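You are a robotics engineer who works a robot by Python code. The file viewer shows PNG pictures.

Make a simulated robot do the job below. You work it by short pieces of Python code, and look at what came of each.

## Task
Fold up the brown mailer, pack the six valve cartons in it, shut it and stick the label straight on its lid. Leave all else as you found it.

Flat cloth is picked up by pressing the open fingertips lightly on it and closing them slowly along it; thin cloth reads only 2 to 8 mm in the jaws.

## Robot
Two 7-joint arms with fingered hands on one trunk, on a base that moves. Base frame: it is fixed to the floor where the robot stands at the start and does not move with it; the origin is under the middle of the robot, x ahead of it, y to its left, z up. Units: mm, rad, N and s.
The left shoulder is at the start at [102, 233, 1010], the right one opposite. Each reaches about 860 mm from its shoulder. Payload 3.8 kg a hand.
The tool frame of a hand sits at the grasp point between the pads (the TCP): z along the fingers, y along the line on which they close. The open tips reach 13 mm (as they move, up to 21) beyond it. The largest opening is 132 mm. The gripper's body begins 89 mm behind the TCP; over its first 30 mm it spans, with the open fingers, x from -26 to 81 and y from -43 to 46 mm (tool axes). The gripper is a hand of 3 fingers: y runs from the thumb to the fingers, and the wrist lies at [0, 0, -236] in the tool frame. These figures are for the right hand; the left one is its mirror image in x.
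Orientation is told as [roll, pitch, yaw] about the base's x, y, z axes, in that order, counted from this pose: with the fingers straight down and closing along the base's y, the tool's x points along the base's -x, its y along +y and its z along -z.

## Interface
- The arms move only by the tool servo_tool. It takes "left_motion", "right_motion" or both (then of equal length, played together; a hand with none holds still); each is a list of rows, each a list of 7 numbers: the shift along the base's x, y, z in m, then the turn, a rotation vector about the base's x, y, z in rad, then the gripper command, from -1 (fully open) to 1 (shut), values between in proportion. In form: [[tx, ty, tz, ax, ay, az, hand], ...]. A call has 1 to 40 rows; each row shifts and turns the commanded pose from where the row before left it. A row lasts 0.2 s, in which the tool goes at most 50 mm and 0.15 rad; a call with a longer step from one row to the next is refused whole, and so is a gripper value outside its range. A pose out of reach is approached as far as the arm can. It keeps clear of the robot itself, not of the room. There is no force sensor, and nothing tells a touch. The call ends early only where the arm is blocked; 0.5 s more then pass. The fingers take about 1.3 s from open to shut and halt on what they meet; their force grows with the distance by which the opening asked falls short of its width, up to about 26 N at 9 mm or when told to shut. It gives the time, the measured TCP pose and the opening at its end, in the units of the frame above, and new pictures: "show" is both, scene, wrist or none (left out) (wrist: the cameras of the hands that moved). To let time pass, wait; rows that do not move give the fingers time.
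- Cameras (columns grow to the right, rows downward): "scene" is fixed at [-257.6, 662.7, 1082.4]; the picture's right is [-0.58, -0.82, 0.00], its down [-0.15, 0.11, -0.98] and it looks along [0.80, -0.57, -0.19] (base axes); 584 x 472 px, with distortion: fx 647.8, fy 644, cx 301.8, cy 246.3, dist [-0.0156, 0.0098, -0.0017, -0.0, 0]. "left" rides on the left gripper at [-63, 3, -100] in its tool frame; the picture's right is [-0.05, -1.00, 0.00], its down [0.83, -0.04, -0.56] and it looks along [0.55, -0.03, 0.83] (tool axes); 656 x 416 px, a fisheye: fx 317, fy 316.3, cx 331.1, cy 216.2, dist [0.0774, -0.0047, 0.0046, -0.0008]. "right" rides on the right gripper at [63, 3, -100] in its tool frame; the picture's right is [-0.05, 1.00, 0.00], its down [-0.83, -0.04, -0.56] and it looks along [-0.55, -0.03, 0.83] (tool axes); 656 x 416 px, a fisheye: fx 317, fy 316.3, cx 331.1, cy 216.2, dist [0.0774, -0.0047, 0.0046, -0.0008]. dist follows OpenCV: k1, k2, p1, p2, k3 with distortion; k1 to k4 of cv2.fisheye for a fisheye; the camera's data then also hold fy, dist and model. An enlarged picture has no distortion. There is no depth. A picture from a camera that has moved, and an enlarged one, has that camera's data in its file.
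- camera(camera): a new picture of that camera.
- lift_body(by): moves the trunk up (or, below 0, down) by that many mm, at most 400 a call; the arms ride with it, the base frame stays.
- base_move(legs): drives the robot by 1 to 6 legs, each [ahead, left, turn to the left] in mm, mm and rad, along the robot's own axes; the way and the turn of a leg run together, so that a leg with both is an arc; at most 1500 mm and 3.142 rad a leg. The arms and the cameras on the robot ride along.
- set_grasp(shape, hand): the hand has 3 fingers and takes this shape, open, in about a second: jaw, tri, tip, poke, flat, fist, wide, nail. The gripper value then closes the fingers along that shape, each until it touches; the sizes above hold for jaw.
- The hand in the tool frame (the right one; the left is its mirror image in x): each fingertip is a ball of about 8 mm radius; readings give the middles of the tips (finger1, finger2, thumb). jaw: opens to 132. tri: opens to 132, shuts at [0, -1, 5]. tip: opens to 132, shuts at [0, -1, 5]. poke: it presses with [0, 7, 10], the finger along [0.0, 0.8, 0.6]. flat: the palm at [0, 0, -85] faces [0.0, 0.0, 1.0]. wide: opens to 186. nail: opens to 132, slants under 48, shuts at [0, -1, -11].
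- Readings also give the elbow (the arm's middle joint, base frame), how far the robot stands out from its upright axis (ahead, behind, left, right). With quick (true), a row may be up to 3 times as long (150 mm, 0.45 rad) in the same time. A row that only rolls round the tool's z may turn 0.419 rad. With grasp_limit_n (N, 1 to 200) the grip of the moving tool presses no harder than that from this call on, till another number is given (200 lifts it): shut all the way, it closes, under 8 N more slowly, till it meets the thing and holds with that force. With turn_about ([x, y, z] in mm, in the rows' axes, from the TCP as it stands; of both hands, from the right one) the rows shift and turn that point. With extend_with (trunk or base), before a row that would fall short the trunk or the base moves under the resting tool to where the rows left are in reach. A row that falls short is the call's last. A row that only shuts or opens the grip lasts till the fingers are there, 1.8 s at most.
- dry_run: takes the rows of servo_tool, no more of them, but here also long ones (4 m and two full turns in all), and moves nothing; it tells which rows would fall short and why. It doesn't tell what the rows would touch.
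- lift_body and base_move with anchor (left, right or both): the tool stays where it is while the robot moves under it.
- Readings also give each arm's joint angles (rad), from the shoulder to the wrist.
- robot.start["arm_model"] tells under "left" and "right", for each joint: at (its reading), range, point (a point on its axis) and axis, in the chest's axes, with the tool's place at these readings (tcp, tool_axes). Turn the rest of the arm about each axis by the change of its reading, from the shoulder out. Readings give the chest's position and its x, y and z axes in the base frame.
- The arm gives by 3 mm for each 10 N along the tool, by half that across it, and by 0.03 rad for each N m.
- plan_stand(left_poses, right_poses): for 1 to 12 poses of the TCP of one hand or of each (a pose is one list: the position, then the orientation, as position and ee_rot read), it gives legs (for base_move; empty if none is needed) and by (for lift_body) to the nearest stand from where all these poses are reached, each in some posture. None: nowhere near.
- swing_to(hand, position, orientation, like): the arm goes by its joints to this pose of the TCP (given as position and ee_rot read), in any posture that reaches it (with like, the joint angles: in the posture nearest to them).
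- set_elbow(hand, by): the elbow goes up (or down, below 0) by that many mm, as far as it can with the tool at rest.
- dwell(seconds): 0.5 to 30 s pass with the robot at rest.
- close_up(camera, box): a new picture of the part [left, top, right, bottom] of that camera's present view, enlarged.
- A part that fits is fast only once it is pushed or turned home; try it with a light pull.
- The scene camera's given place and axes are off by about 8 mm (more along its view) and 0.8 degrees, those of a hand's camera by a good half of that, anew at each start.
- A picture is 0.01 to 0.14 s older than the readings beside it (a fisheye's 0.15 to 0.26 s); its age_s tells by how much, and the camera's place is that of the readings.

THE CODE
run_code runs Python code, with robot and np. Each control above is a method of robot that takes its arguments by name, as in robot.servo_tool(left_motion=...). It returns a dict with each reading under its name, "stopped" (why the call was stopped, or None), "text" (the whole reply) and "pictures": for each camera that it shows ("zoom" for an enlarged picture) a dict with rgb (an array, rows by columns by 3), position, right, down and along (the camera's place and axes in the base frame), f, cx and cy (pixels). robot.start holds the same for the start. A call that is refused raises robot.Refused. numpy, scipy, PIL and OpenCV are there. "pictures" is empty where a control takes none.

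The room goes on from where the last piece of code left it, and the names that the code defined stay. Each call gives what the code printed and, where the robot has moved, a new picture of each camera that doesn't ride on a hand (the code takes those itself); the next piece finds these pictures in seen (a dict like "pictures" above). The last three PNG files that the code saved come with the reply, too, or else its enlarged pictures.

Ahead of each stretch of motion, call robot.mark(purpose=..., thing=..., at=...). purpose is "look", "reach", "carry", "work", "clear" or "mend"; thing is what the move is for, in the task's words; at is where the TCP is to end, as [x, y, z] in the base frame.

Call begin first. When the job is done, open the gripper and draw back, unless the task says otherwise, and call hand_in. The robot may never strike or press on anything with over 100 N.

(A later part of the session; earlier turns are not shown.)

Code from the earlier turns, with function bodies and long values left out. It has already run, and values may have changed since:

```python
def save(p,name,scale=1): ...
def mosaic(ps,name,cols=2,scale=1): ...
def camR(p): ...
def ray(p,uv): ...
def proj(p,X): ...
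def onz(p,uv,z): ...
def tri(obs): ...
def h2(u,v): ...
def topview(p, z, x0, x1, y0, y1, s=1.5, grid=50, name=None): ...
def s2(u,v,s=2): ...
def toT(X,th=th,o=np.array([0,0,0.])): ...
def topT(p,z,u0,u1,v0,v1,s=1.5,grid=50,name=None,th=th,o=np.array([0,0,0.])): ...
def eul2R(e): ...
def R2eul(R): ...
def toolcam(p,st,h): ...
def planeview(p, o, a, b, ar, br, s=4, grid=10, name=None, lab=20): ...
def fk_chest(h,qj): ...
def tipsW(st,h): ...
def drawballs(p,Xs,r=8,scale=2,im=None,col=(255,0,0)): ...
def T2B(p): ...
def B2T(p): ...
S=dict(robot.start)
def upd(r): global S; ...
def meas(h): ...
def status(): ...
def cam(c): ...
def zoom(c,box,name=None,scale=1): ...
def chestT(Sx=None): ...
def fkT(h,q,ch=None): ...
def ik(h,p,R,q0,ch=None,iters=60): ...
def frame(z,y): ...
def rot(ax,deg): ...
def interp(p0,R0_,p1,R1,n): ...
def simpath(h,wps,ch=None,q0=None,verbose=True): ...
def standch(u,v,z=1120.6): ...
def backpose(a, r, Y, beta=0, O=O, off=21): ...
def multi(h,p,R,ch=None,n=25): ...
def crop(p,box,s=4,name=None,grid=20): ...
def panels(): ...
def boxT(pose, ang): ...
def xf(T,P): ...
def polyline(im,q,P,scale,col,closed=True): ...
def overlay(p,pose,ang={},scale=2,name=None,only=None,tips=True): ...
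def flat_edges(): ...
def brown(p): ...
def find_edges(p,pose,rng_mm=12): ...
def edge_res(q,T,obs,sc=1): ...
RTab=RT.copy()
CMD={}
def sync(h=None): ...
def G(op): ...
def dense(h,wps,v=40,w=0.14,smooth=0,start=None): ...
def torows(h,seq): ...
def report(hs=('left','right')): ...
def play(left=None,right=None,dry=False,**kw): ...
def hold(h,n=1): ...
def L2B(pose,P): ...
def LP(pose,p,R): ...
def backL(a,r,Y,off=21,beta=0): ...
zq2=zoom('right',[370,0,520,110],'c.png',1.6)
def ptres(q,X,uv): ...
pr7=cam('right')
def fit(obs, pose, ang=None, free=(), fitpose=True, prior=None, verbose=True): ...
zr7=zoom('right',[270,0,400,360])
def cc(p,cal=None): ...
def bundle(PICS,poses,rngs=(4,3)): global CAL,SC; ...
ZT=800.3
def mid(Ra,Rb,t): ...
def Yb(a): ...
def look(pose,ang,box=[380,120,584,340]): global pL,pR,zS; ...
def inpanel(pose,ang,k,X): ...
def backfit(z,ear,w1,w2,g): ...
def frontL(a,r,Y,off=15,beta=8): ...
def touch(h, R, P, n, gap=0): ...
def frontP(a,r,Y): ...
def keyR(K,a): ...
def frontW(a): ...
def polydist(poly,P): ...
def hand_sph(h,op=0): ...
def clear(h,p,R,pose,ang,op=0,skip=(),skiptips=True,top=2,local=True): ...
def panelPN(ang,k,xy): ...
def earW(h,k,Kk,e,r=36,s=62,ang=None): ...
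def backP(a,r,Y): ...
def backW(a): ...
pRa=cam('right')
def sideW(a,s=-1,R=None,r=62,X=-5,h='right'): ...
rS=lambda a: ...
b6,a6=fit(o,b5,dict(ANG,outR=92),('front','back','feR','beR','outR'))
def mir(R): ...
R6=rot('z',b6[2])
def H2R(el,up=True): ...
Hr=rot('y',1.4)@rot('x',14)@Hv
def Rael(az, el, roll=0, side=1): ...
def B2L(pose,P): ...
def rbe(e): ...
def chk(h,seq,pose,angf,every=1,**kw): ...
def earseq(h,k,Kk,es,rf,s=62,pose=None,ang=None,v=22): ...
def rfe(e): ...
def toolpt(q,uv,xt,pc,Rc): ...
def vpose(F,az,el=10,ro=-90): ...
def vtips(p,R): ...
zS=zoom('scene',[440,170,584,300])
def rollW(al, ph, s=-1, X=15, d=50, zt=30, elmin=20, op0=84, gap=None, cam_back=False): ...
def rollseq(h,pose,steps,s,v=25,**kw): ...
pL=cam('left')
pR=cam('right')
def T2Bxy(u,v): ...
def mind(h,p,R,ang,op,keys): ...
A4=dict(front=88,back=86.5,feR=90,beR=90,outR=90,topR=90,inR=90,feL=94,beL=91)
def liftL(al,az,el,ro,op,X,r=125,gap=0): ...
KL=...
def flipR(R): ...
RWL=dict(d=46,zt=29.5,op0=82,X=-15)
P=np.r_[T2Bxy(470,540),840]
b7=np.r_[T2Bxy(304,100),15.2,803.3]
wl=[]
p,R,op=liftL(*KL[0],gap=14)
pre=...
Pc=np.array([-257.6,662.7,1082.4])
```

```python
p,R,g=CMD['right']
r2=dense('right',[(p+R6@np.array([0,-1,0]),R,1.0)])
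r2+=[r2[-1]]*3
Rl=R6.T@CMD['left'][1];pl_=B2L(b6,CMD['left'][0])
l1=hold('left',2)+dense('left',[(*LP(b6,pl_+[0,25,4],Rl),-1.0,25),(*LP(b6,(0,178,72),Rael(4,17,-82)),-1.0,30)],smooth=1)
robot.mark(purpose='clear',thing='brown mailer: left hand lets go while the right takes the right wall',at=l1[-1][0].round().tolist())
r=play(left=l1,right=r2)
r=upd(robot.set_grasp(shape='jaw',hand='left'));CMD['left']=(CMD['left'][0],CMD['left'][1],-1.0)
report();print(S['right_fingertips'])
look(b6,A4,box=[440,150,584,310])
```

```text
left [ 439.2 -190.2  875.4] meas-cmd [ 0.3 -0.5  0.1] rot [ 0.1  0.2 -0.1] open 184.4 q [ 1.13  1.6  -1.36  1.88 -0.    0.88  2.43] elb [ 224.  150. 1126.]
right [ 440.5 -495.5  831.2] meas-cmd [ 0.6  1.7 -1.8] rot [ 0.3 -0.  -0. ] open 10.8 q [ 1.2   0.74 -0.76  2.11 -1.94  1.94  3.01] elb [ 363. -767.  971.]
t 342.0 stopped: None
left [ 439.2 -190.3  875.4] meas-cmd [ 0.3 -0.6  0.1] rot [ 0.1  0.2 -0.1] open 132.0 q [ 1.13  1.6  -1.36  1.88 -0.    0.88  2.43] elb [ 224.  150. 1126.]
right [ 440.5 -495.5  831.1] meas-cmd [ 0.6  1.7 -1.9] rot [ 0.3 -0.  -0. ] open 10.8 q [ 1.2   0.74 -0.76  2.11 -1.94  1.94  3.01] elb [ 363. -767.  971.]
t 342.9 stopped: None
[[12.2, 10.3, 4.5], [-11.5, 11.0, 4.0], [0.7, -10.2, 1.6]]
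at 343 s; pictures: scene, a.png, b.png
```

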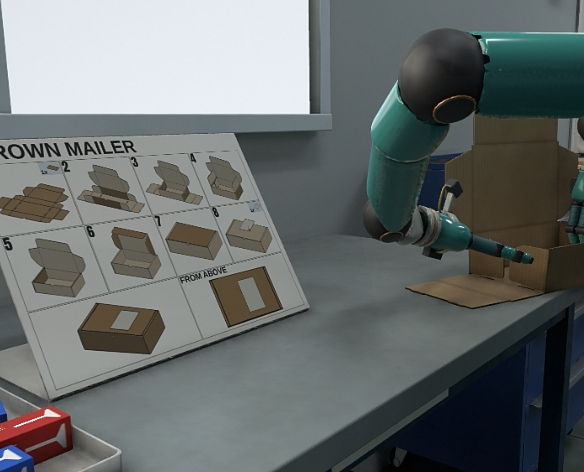

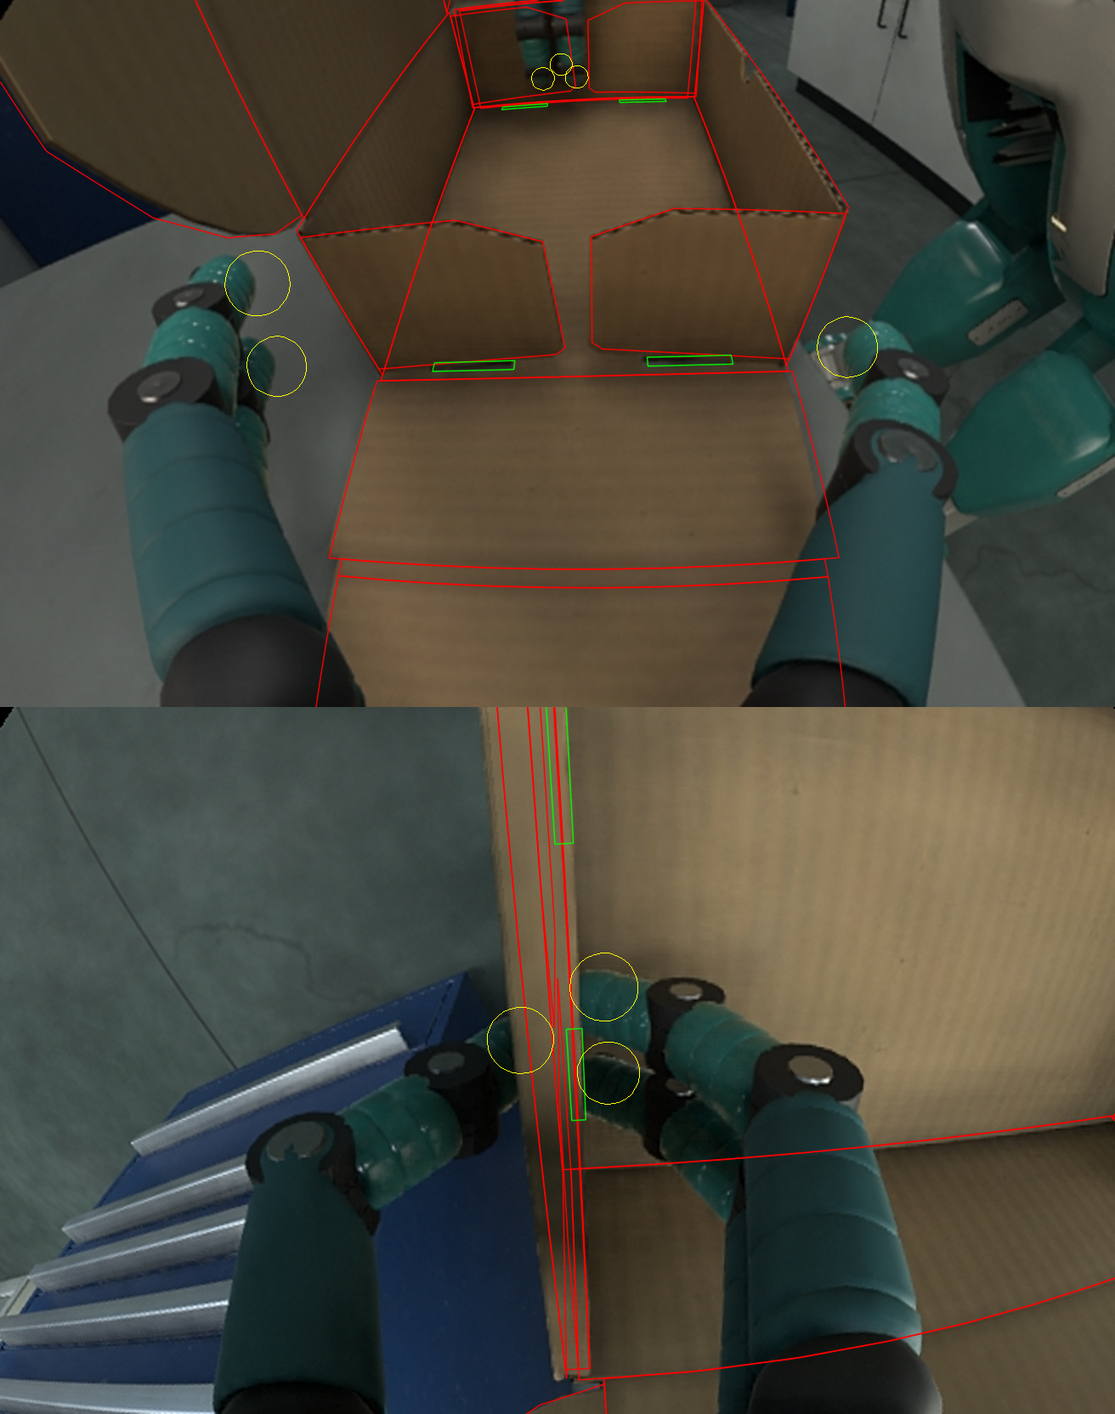

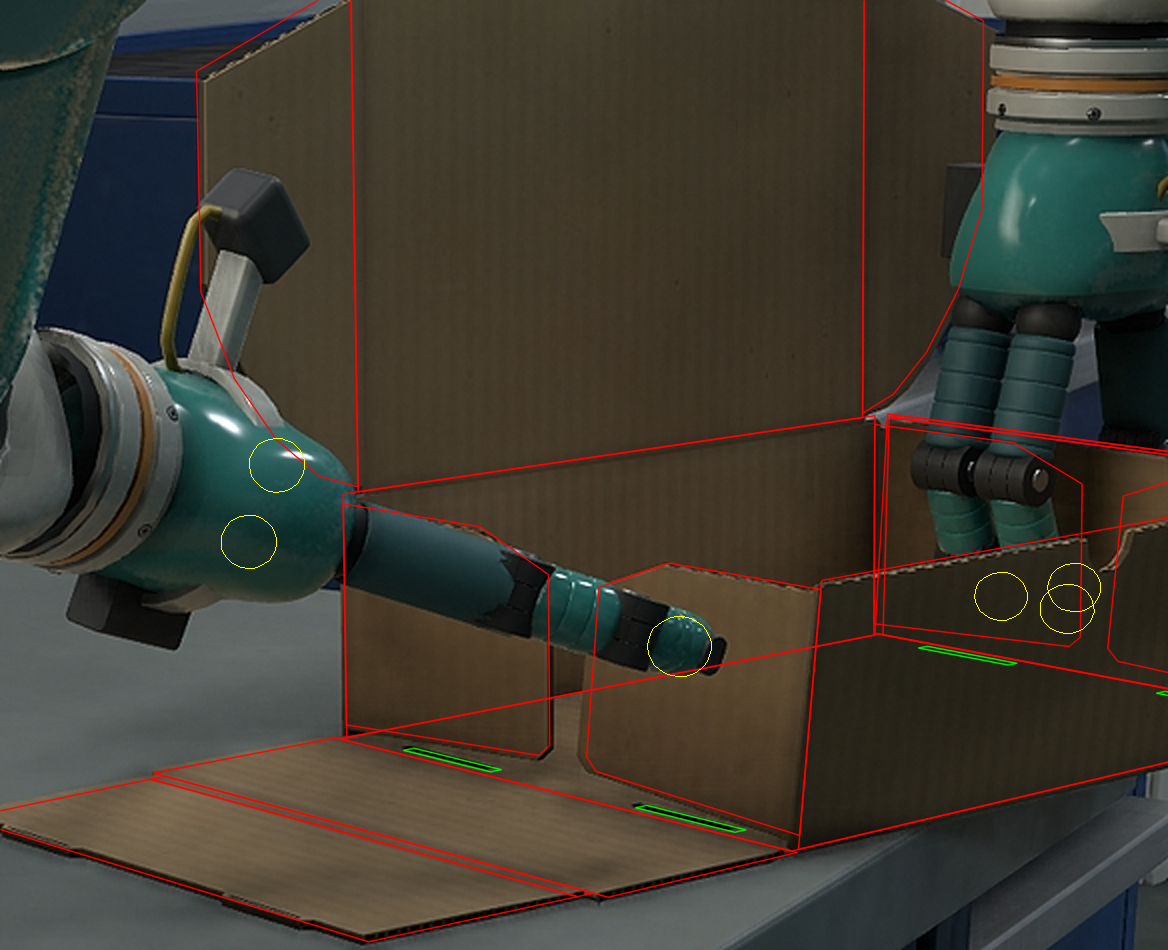

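```python
def se2(x,y,th): return np.array([[np.cos(th),-np.sin(th),x],[np.sin(th),np.cos(th),y],[0,0,1]])
def legto(Tr,Tn):
    D=np.linalg.inv(Tr)@Tn;th=np.arctan2(D[1,0],D[0,0]);k=1 if abs(th)<1e-6 else (th/2)/np.sin(th/2)
    v=se2(0,0,-th/2)[:2,:2]@D[:2,2]*k;return [float(v[0]),float(v[1]),float(th)]
Tr=se2(*S['robot x, y, heading']);Bm=se2(b6[0],b6[1],np.radians(b6[2]));rel=np.linalg.inv(Tr)@Bm
Tn=se2(b7[0],b7[1],np.radians(b7[2]))@np.linalg.inv(rel)
leg=legto(Tr,Tn);print(leg,Tn[:2,2])
tgt=Tn@np.linalg.inv(Tr)@np.r_[CMD['right'][0][:2],1]
robot.mark(purpose='carry',thing='brown mailer: slide it along the table toward the valve cartons',at=[float(tgt[0]),float(tgt[1]),832.])
r=upd(robot.base_move(legs=[leg]));print(r['text'])
sync();report()
Bn=se2(*S['robot x, y, heading'])@rel;b7=np.array([Bn[0,2],Bn[1,2],np.degrees(np.arctan2(Bn[1,0],Bn[0,0])),803.3]);print(b7,np.r_[b7[:2],0]@RTab)
look(b7,A4,box=[100,150,500,472])
```

```text
[-68.18697624393457, 444.2986559828525, 0.3109550509230211] [-94.923  33.411]
t: 347.4
left_position: [219.5, 350.7, 874.6]
left_ee_rot: [0.413, -1.243, -1.672]
left_opening: 132.0
left_shape: jaw
left_fingertips: [[-11.5, 73.5, 5.3], [12.8, 74.7, 4.6], [-0.2, -75.3, 4.3]]
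left_joint angles: [1.134, 1.597, -1.358, 1.881, -0.005, 0.88, 2.426]
left_elbow: [-91.6, 608.0, 1126.4]
right_position: [314.7, 61.3, 831.4]
right_ee_rot: [0.005, 0.0, 0.264]
right_opening: 10.8
right_shape: jaw
right_fingertips: [[12.2, 10.3, 4.5], [-11.5, 11.0, 4.0], [0.7, -10.2, 1.6]]
right_joint angles: [1.204, 0.74, -0.761, 2.108, -1.941, 1.943, 3.007]
right_elbow: [326.9, -223.4, 970.4]
trunk travel left (down, up): [-418.0, 63.0]
robot x, y, heading: [-98.1, 35.6, 0.322]
stands out: [483.0, 280.0, 614.0, 451.0]
chest position: [-69.5, 44.5, 1120.9]
chest axes: [[0.8859, 0.2907, -0.3614], [-0.3117, 0.9502, 0.0003], [0.3435, 0.1124, 0.9324]]
left [219.5 350.7 874.6] meas-cmd [0. 0. 0.] rot [0. 0. 0.] open 132.0 q [ 1.13  1.6  -1.36  1.88 -0.    0.88  2.43] elb [ -92.  608. 1126.]
right [314.7  61.3 831.4] meas-cmd [0. 0. 0.] rot [0. 0. 0.] open 10.8 q [ 1.2   0.74 -0.76  2.11 -1.94  1.94  3.01] elb [ 327. -223.  970.]
t 347.4 stopped: None
[262.954 180.944  15.604 803.3  ] [301.196 105.67    0.   ]
at 347 s; pictures: scene, a.png, b.png
```

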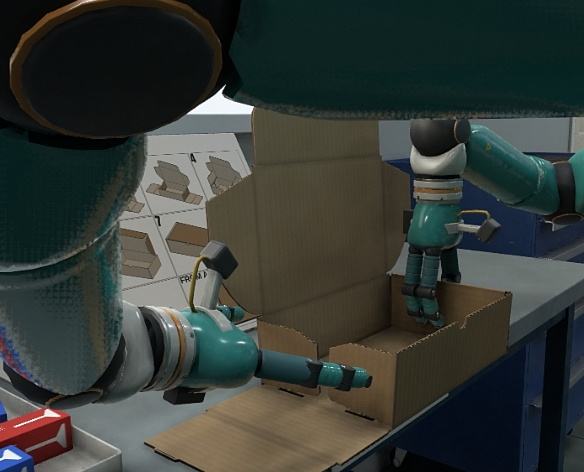

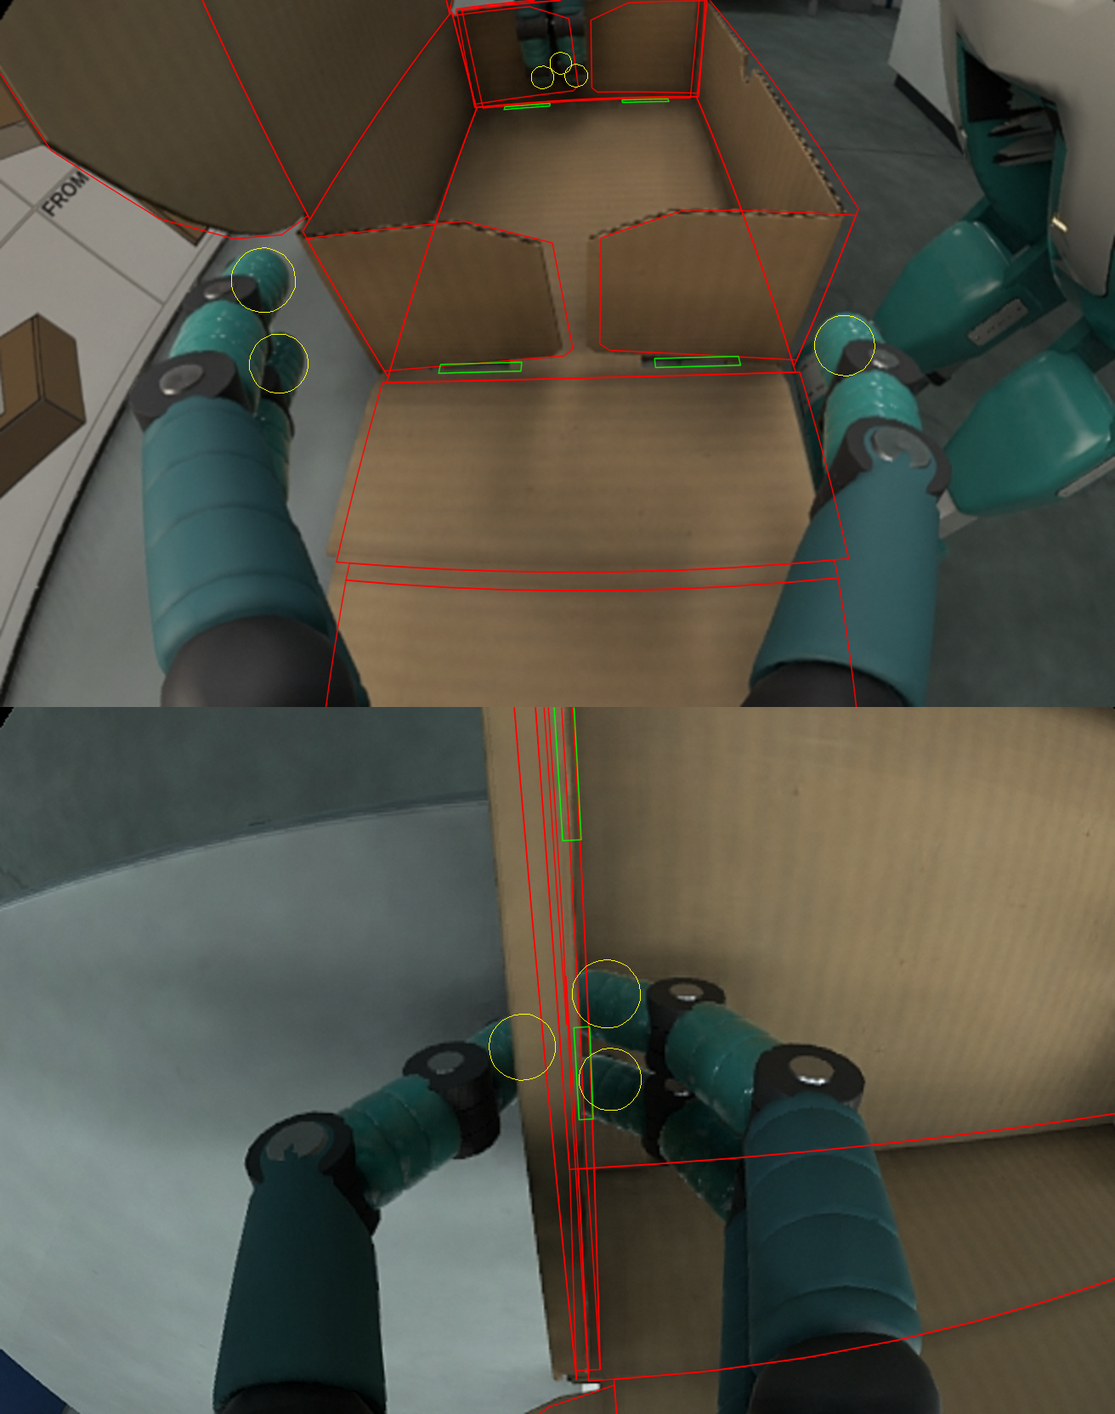

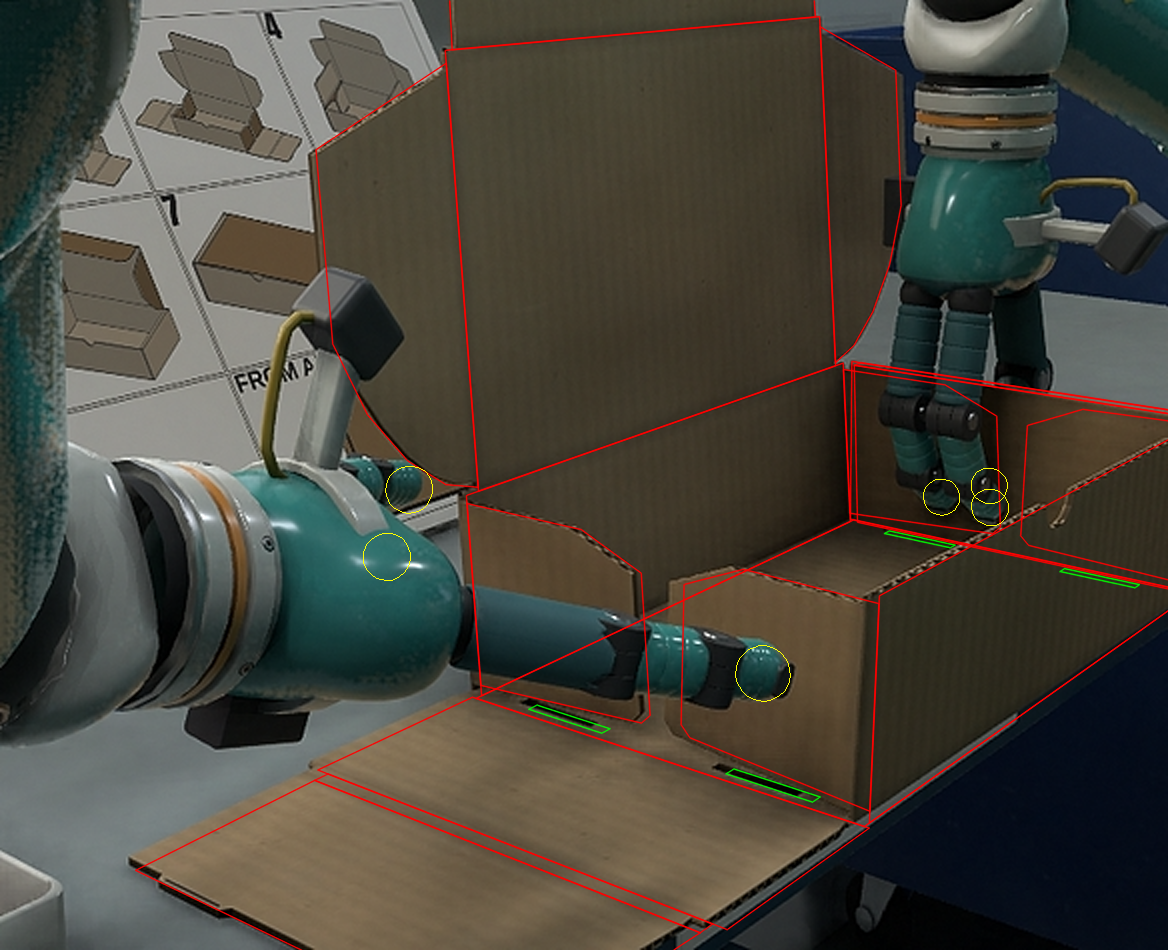

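```python
obs=[(zS,'inL',(76.8,288.5),np.array((128,858))/2),(zS,'outL',(84.3,207.5),np.array((309,763))/2),(zS,'base',(43.6,124.4),np.array((559,713))/2),(zS,'base',(-43.6,124.4),np.array((757,779))/2),
 (pL,'base',(43.6,124.4),np.array((471,368))/1.7),(pL,'base',(-43.6,124.4),np.array((684,360))/1.7),(pL,'outL',(84.3,207.5),np.array((327,554))/1.7),
 (pR,'topR',((60,-210.5),(-20,-210.5)),np.array((532,100))/1.7,'line'),(pR,'topR',((60,-210.5),(-20,-210.5)),np.array((572,660))/1.7,'line'),(pR,'base',((82.5,-100),(82.5,0)),np.array((1000,432))/1.7,'line')]
b8,_=fit(obs,b7,A4)
print(np.r_[b8[:2],0]@RTab)
look(b8,A4,box=[100,150,500,472])
for uv in ((30,905),(300,822),(470,803)):
    X=onz(cc(pR),np.array([uv[0],uv[1]-707])/1.7,ZT);print((X@RTab).round(),B2L(b8,X).round())
```

```text
pose [267.5 180.6  15.2 803.3] {'front': 88.0, 'back': 86.5, 'feR': 90.0, 'beR': 90.0, 'outR': 90.0, 'topR': 90.0, 'inR': 90.0, 'feL': 94.0, 'beL': 91.0} res [-0.1  0.7  0.4 -0.2  0.5 -0.1  1.2 -0.2 -1.4 -1.7 -0.  -0.4 -1.4  0.1 -0.7 -1.6  0.8]
[305.494 104.194   0.   ]
[[ 268. -200.  800.]] [[ -38. -304.   -3.]]
[[264. -89. 800.]] [[ -42. -194.   -3.]]
[[265. -44. 800.]] [[ -41. -148.   -3.]]
at 347 s; pictures: a.png, b.png
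```

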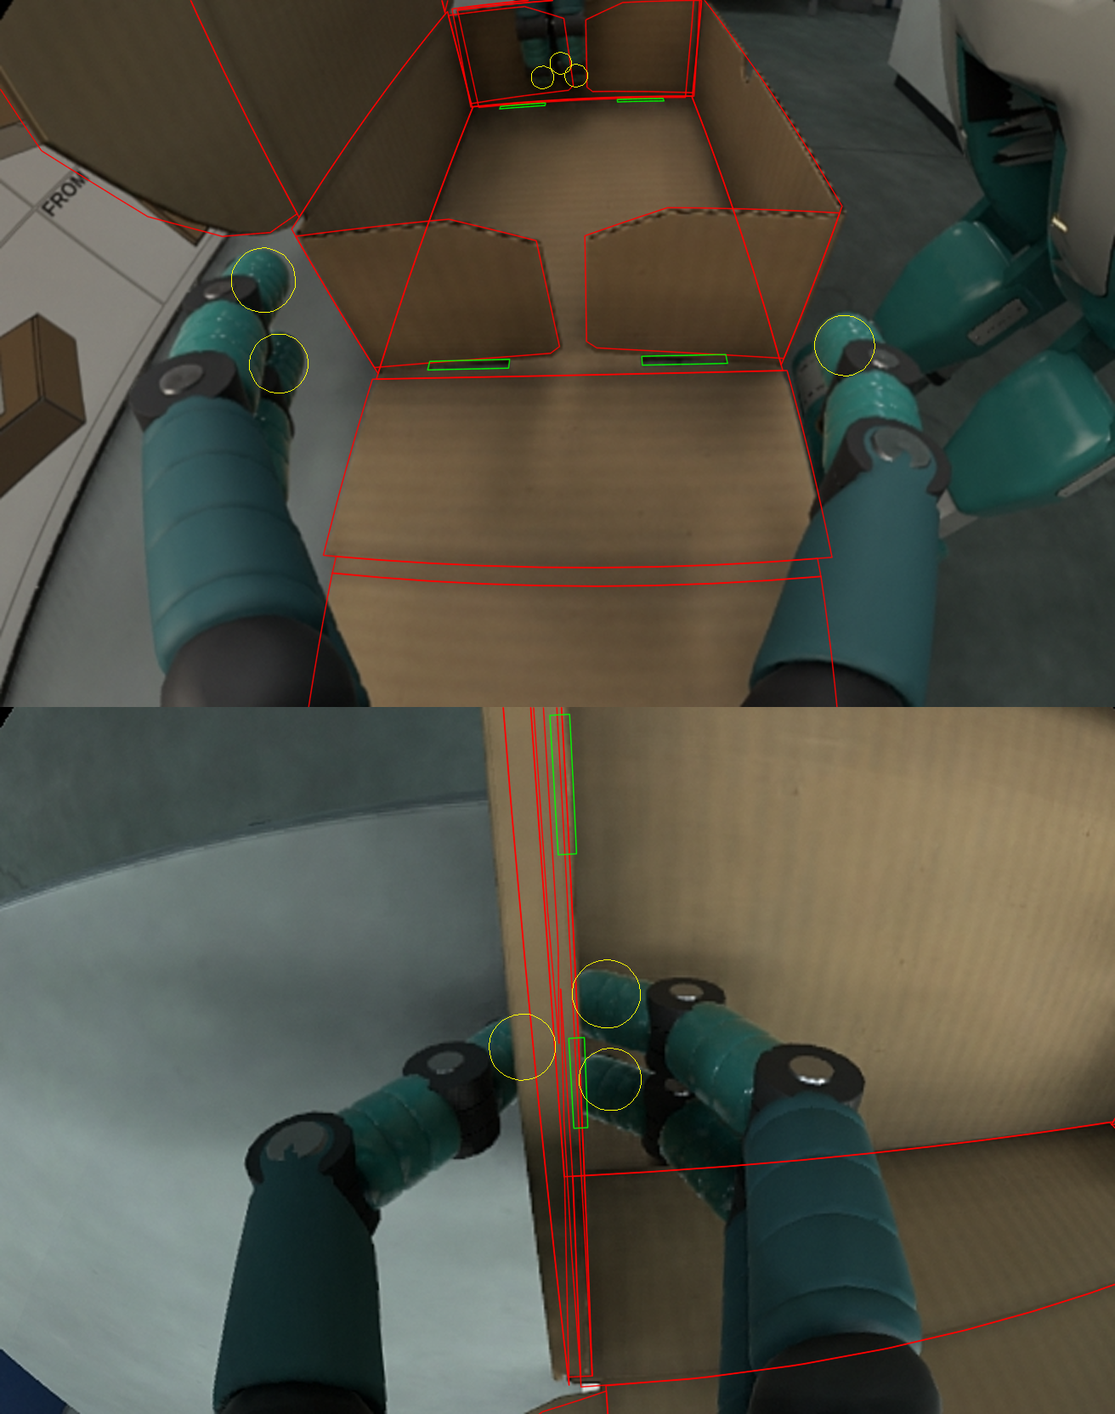

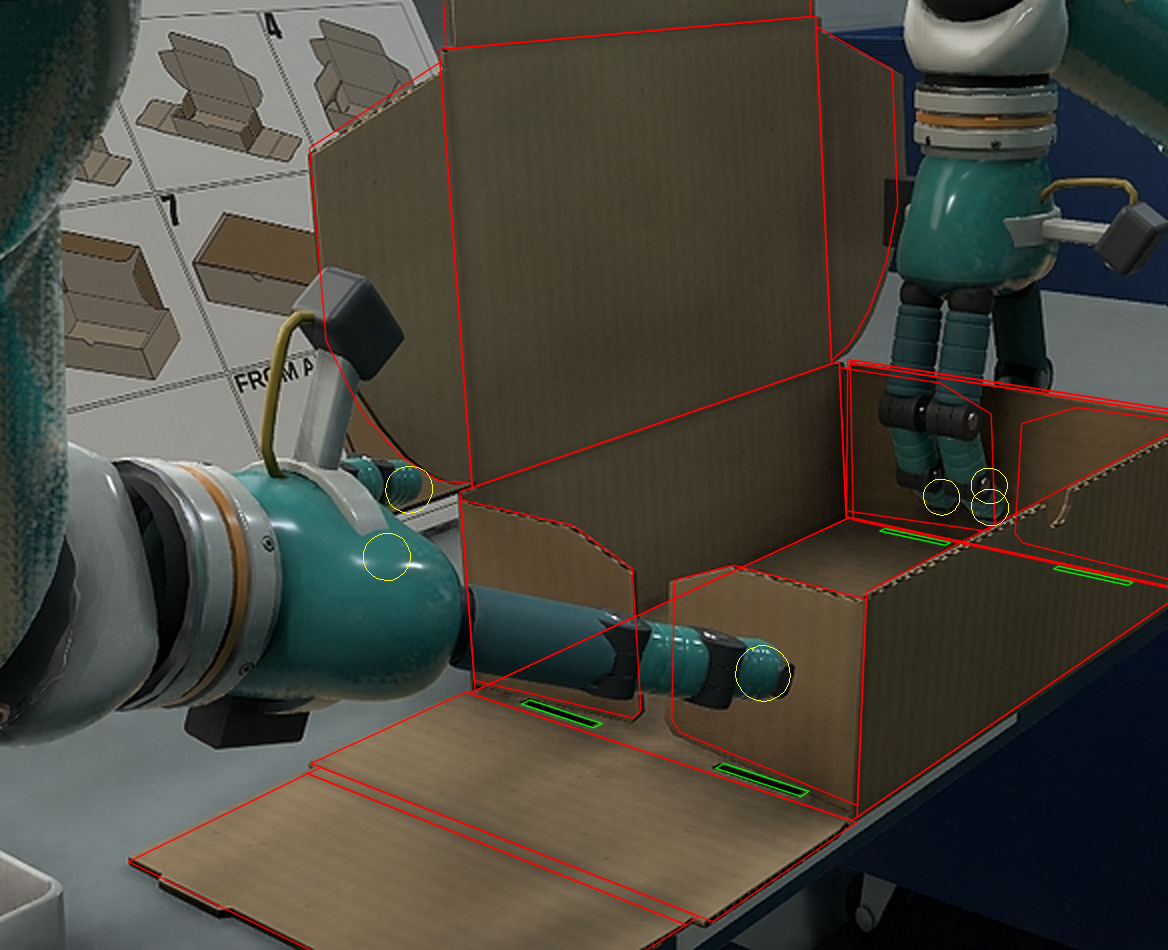

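```python
R8=rot('z',b8[2])
Rc=R8.T@CMD['right'][1];pc=B2L(b8,CMD['right'][0]);print(pc)
wr=[(*LP(b8,pc+[0,0,3],Rc),G(36)),(*LP(b8,pc+[0,0,45],Rc),G(44),25),(*LP(b8,(10,-112,108),mid(Rc,Hr,.25)),G(50)),(*LP(b8,(8,-45,95),mid(Rc,Hr,.8)),G(50)),(*LP(b8,(8,-18,34),Hr),G(50)),(*LP(b8,(8,-18,8),Hr),G(50),10)]
r1=dense('right',wr,smooth=1)
chk('right',r1,b8,A4,skiptips=False)
pk,Rk,op=liftL(*KL[0],gap=12)
pre=[((-18,222,100),Rael(10,22,-35),G(70)),((-80,270,85),Rael(22,15,40),G(30)),((-135,295,5),Rael(35,5,108),G(30)),(pk+[-38,30,0],Rk,G(30)),(pk,Rk,G(30))]
wl=[(*LP(b8,p,R),g,30) for p,R,g in pre]
l1=dense('left',wl,smooth=2)
chk('left',l1,b8,A4,skiptips=False,every=2)
r=play(left=l1,right=r1,dry=True)
```

```text
[  14.186 -127.558   28.1  ]
0 [  14. -128.   30.] [(3, 'outR', 'tipT'), (4, 'inR', 'tip2')]
1 [  14. -128.   36.] [(12, 'outR', 'tipT'), (13, 'inR', 'tip2')]
2 [  14. -128.   52.] [(15, 'inR', 'tip2'), (15, 'outR', 'tipT')]
3 [  14. -126.   71.] [(15, 'outR', 'tipT'), (18, 'beR', 'tipT')]
4 [  13. -122.   85.] [(12, 'outR', 'tipT'), (14, 'topR', 'tipT')]
5 [  11. -117.   96.] [(13, 'outR', 'tipT'), (13, 'topR', 'tipT')]
6 [  10. -111.  105.] [(15, 'outR', 'tipT'), (15, 'topR', 'tipT')]
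7 [  10. -102.  106.] [(13, 'topR', 'tipT'), (15, 'outR', 'tipT')]
8 [  9. -93. 104.] [(12, 'topR', 'tipT'), (13, 'inR', 'tipT')]
9 [  9. -83. 102.] [(16, 'inR', 'tipT'), (16, 'topR', 'tipT')]
10 [  9. -74. 101.] [(25, 'inR', 'tipT'), (25, 'topR', 'tipT')]
11 [  9. -64.  99.] [(29, 'lid', 'pipT'), (34, 'wR', 'pipT')]
12 [  8. -55.  97.] [(25, 'lid', 'pipT'), (40, 'wR', 'pipT')]
13 [  8. -45.  90.] [(22, 'lid', 'pipT'), (38, 'back', 'tipT+')]
14 [  8. -36.  75.] [(20, 'lid', 'pipT'), (31, 'back', 'dipT')]
15 [  8. -27.  54.] [(17, 'lid', 'pipT'), (22, 'back', 'dipT+')]
16 [  8. -20.  37.] [(15, 'back', 'pipT'), (15, 'lid', 'pipT')]
17 [  8. -18.  25.] [(12, 'base', 'tip1'), (14, 'back', 'pipT')]
18 [  8. -18.  17.] [(3, 'base', 'tip1'), (6, 'table', 'tip1')]
19 [  8. -18.   8.] [(-5, 'base', 'tip1'), (-2, 'table', 'tip1')]
0 [ -4. 184.  76.] [(24, 'wL', 'tip1'), (43, 'feL', 'tipT')]
2 [-10. 199.  86.] [(41, 'wL', 'tip2'), (47, 'outL', 'tipT')]
4 [-15. 214.  95.] [(52, 'inL', 'tipT'), (52, 'topL', 'tipT')]
6 [-24. 227.  98.] [(54, 'inL', 'tipT'), (57, 'table', 'tipT')]
8 [-37. 236.  96.] [(51, 'inL', 'dipT'), (55, 'table', 'tipT')]
10 [-49. 246.  92.] [(49, 'inL', 'dipT+'), (55, 'table', 'dipT')]
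12 [-61. 256.  90.] [(49, 'inL', 'dipT+'), (55, 'table', 'pipT')]
14 [-74. 265.  86.] [(52, 'inL', 'dipT'), (57, 'table', 'pipT')]
16 [-86. 273.  76.] [(50, 'inL', 'tipT+'), (57, 'table', 'pipT')]
18 [-98. 278.  58.] [(39, 'inL', 'tipT'), (55, 'table', 'pipT')]
20 [-111.  284.   41.] [(30, 'inL', 'tipT'), (55, 'table', 'tipT')]
22 [-123.  289.   23.] [(27, 'inL', 'tipT'), (59, 'table', 'tipT')]
24 [-131.  292.    3.] [(28, 'inL', 'tipT'), (64, 'table', 'tipT')]
26 [-126.  287.  -25.] [(24, 'inL', 'tipT'), (60, 'table', 'tipT')]
28 [-112.  274.  -50.] [(26, 'inL', 'tipT+'), (49, 'table', 'tipT')]
30 [-79. 249. -56.] [(12, 'inL', 'dipT+'), (17, 'table', 'tipT')]
31 rows; dry: right hand would fall short: row 4 (row 4: joint 6, 7 at its end (1 is at the shoulder); short by 20.0 mm and 0.0 rad; another posture of the arm reaches the last pose; with extend_with the robot looks for a place from which the rows are in reach)
left fingertips at the last pose, as now bent (base frame): [[103.0, 362.0, 688.0], [92.0, 348.0, 704.0], [161.0, 440.0, 802.0]]
right fingertips at the last pose, as now bent (base frame): [[272.0, 152.0, 805.0], [266.0, 174.0, 811.0], [289.0, 168.0, 809.0]]
at 347 s; pictures: scene
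```

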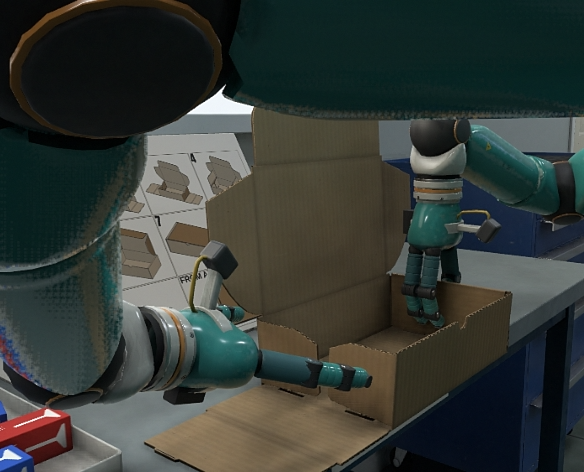

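```python
wr=[(*LP(b8,pc+[0,0,3],mid(Rc,Hr,.04)),G(40)),(*LP(b8,pc+[0,0,45],mid(Rc,Hr,.22)),G(50),25),(*LP(b8,(10,-112,108),mid(Rc,Hr,.45)),G(50)),(*LP(b8,(6,-45,95),mid(Rc,Hr,.85)),G(50)),(*LP(b8,(5,-18,34),Hr),G(50)),(*LP(b8,(5,-18,8),Hr),G(50),10)]
r1=dense('right',wr,smooth=1)
chk('right',r1,b8,A4,skiptips=False,every=2)
r=play(left=l1,right=r1,dry=True)
```

```text
0 [  14. -128.   30.] [(4, 'outR', 'tipT'), (5, 'inR', 'tip1')]
2 [  14. -128.   45.] [(15, 'inR', 'tip1'), (16, 'outR', 'tipT')]
4 [  14. -126.   73.] [(16, 'inR', 'tip1'), (16, 'outR', 'tipT')]
6 [  11. -117.   96.] [(10, 'outR', 'tipT'), (10, 'topR', 'tipT')]
8 [  9. -99. 105.] [(13, 'topR', 'tipT'), (14, 'inR', 'tipT')]
10 [  8. -72. 100.] [(28, 'lid', 'pipT'), (31, 'inR', 'tipT')]
12 [  6. -45.  88.] [(23, 'lid', 'pipT'), (38, 'back', 'tipT+')]
14 [  5. -21.  39.] [(18, 'back', 'pipT'), (18, 'lid', 'pipT')]
16 [  5. -18.  17.] [(3, 'base', 'tip1'), (6, 'table', 'tip1')]
17 [  5. -18.   8.] [(-5, 'base', 'tip1'), (-2, 'table', 'tip1')]
31 rows; dry: every row is in reach
left fingertips at the last pose, as now bent (base frame): [[103.0, 362.0, 688.0], [92.0, 348.0, 704.0], [161.0, 440.0, 802.0]]
right fingertips at the last pose, as now bent (base frame): [[269.0, 151.0, 805.0], [263.0, 173.0, 811.0], [286.0, 167.0, 809.0]]
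at 347 s; pictures: scene
```

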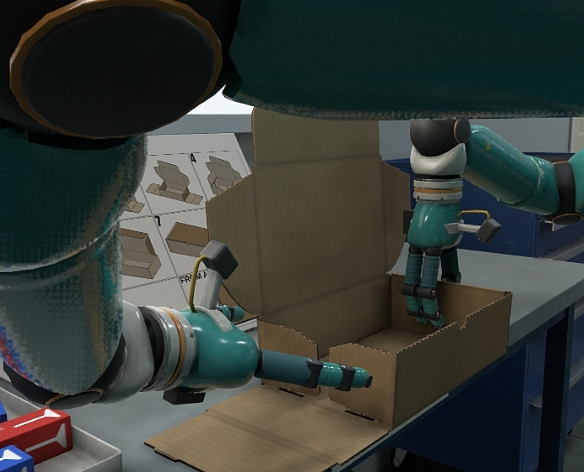

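```python
wr[2]=(*LP(b8,(10,-116,114),mid(Rc,Hr,.45)),G(50));wr[3]=(*LP(b8,(6,-45,100),mid(Rc,Hr,.85)),G(50))
r1=dense('right',wr,smooth=1);r1=r1[:2]+[r1[1]]+r1[2:]
robot.mark(purpose='reach',thing='brown mailer: left side flap, with the right hand pressing the base',at=l1[-1][0].round().tolist())
r=play(left=l1,right=r1)
look(b8,A4,box=[100,150,500,472])
```

```text
left [125.2 399.6 749.4] meas-cmd [-0.5 -0.   1.7] rot [ 0.   0.  -0.3] open 30.6 q [ 0.55  1.41 -1.46  1.72  0.8   1.15 -2.4 ] elb [-149.  595. 1028.]
right [277.5 164.3 819.4] meas-cmd [ 0.5 -0.3  8.1] rot [-0.2  0.7  0.4] open 49.7 q [ 1.41  0.7  -1.06  2.   -1.85  1.49  1.56] elb [ 346. -180. 1013.]
t 354.0 stopped: None
at 354 s; pictures: scene, a.png, b.png
```

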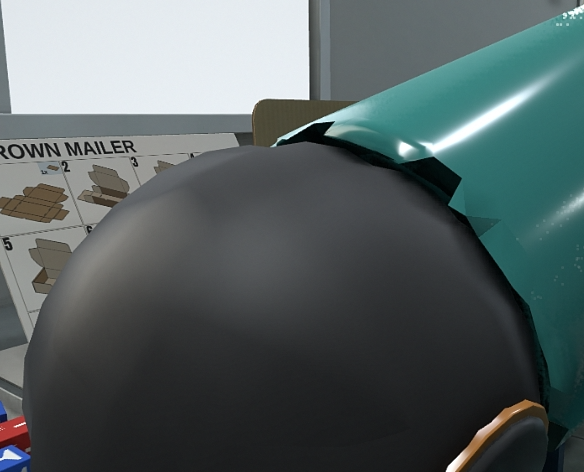

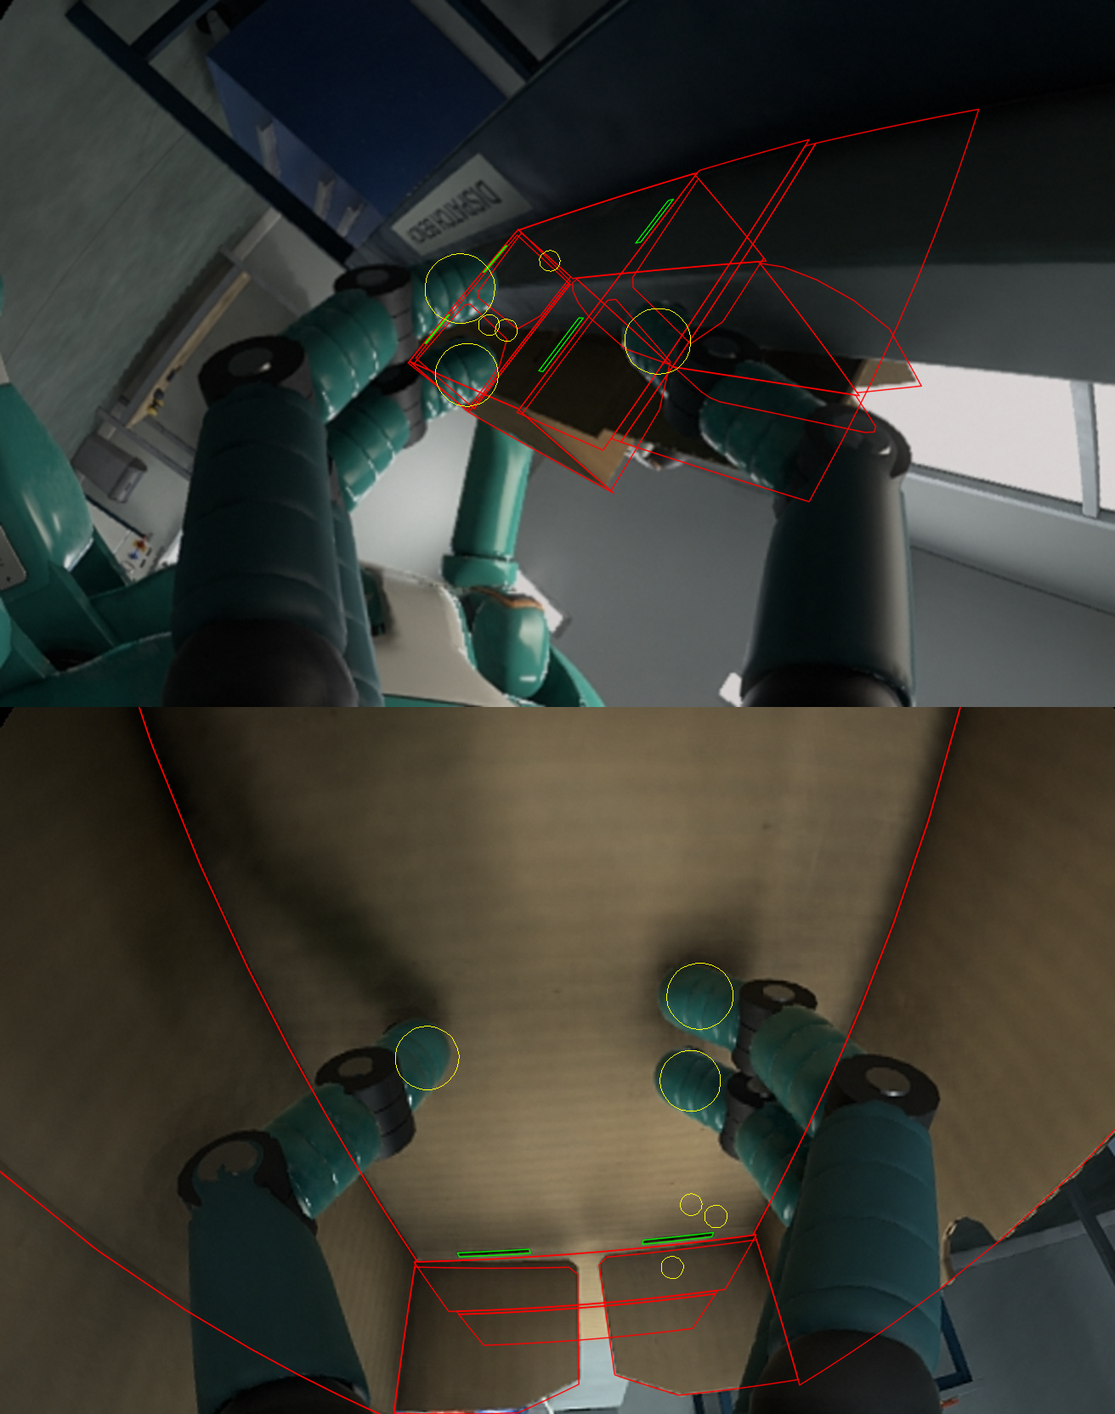

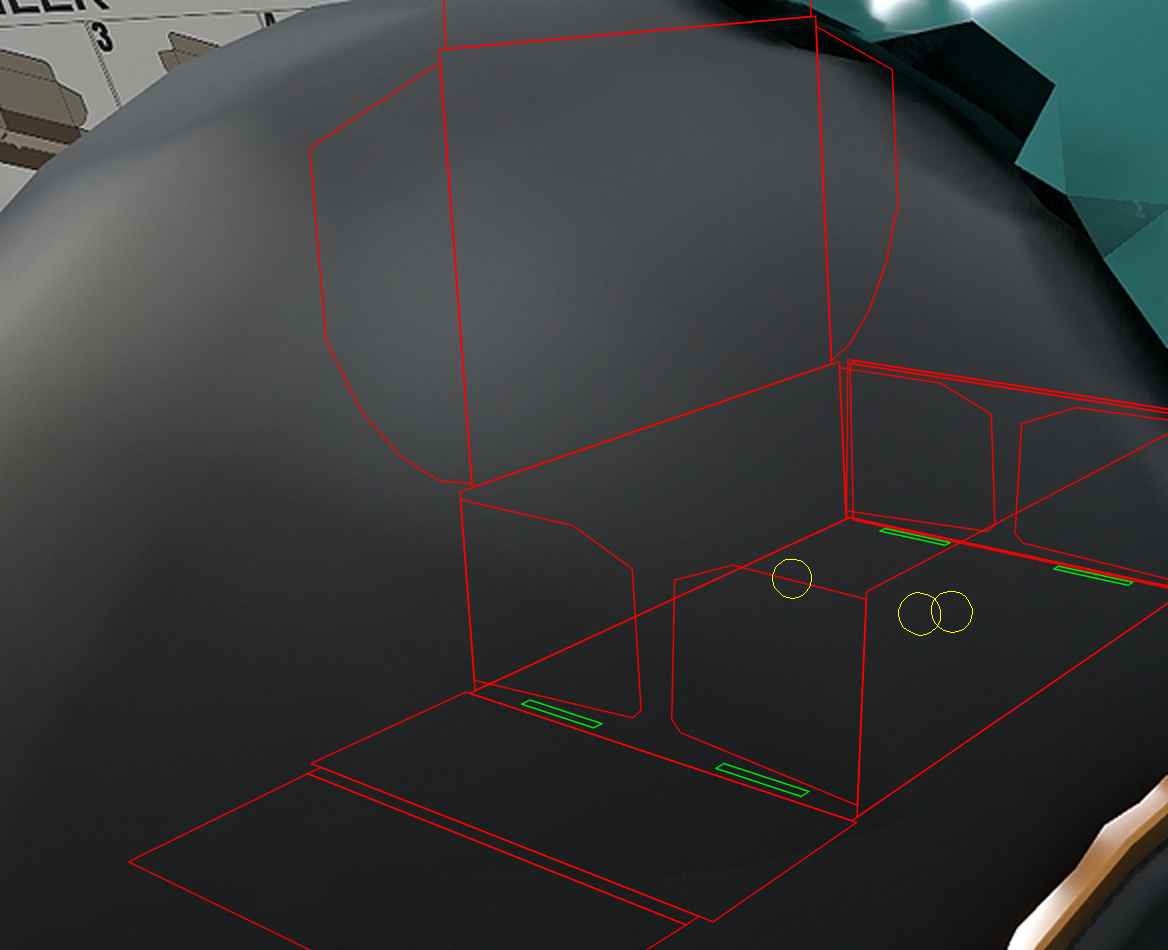

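```python
wl=[]
for k in KL:
    p,R,op=liftL(*k);wl.append((*LP(b8,p,R),G(op),28))
def rollL(pose,steps,v=18,**kw):
    out=[]
    for st in steps:
        p,R,op,el=rollW(*st,s=1,**{**RWL,**kw});out.append((*LP(pose,p,flipR(R)),G(op),v))
    return out
wl+=rollL(b8,[(90,20),(90,40)],gap=2.5)
l1=dense('left',wl,smooth=1);print(len(l1))
r=play(left=l1,dry=True)
if 'every row' in r['text']:
    robot.mark(purpose='work',thing='brown mailer: raise left side wall',at=l1[-1][0].round().tolist())
    r=play(left=l1)
    a=dict(A4);a.update(outL=90,topL=20,inL=20,feL=91)
    look(b8,a,box=[100,150,500,472])
```

```text
18
18 rows; dry: every row is in reach
left fingertips at the last pose, as now bent (base frame): [[229.0, 309.0, 859.0], [206.0, 303.0, 859.0], [222.0, 291.0, 903.0]]
left [217.8 303.1 884.6] meas-cmd [-1.2  1.3  3.5] rot [ 0.  -0.2 -0.2] open 83.9 q [ 1.13  1.55 -1.27  2.   -0.2   0.76 -1.95] elb [ -80.  606. 1119.]
t 358.1 stopped: None
at 358 s; pictures: scene, a.png, b.png
```

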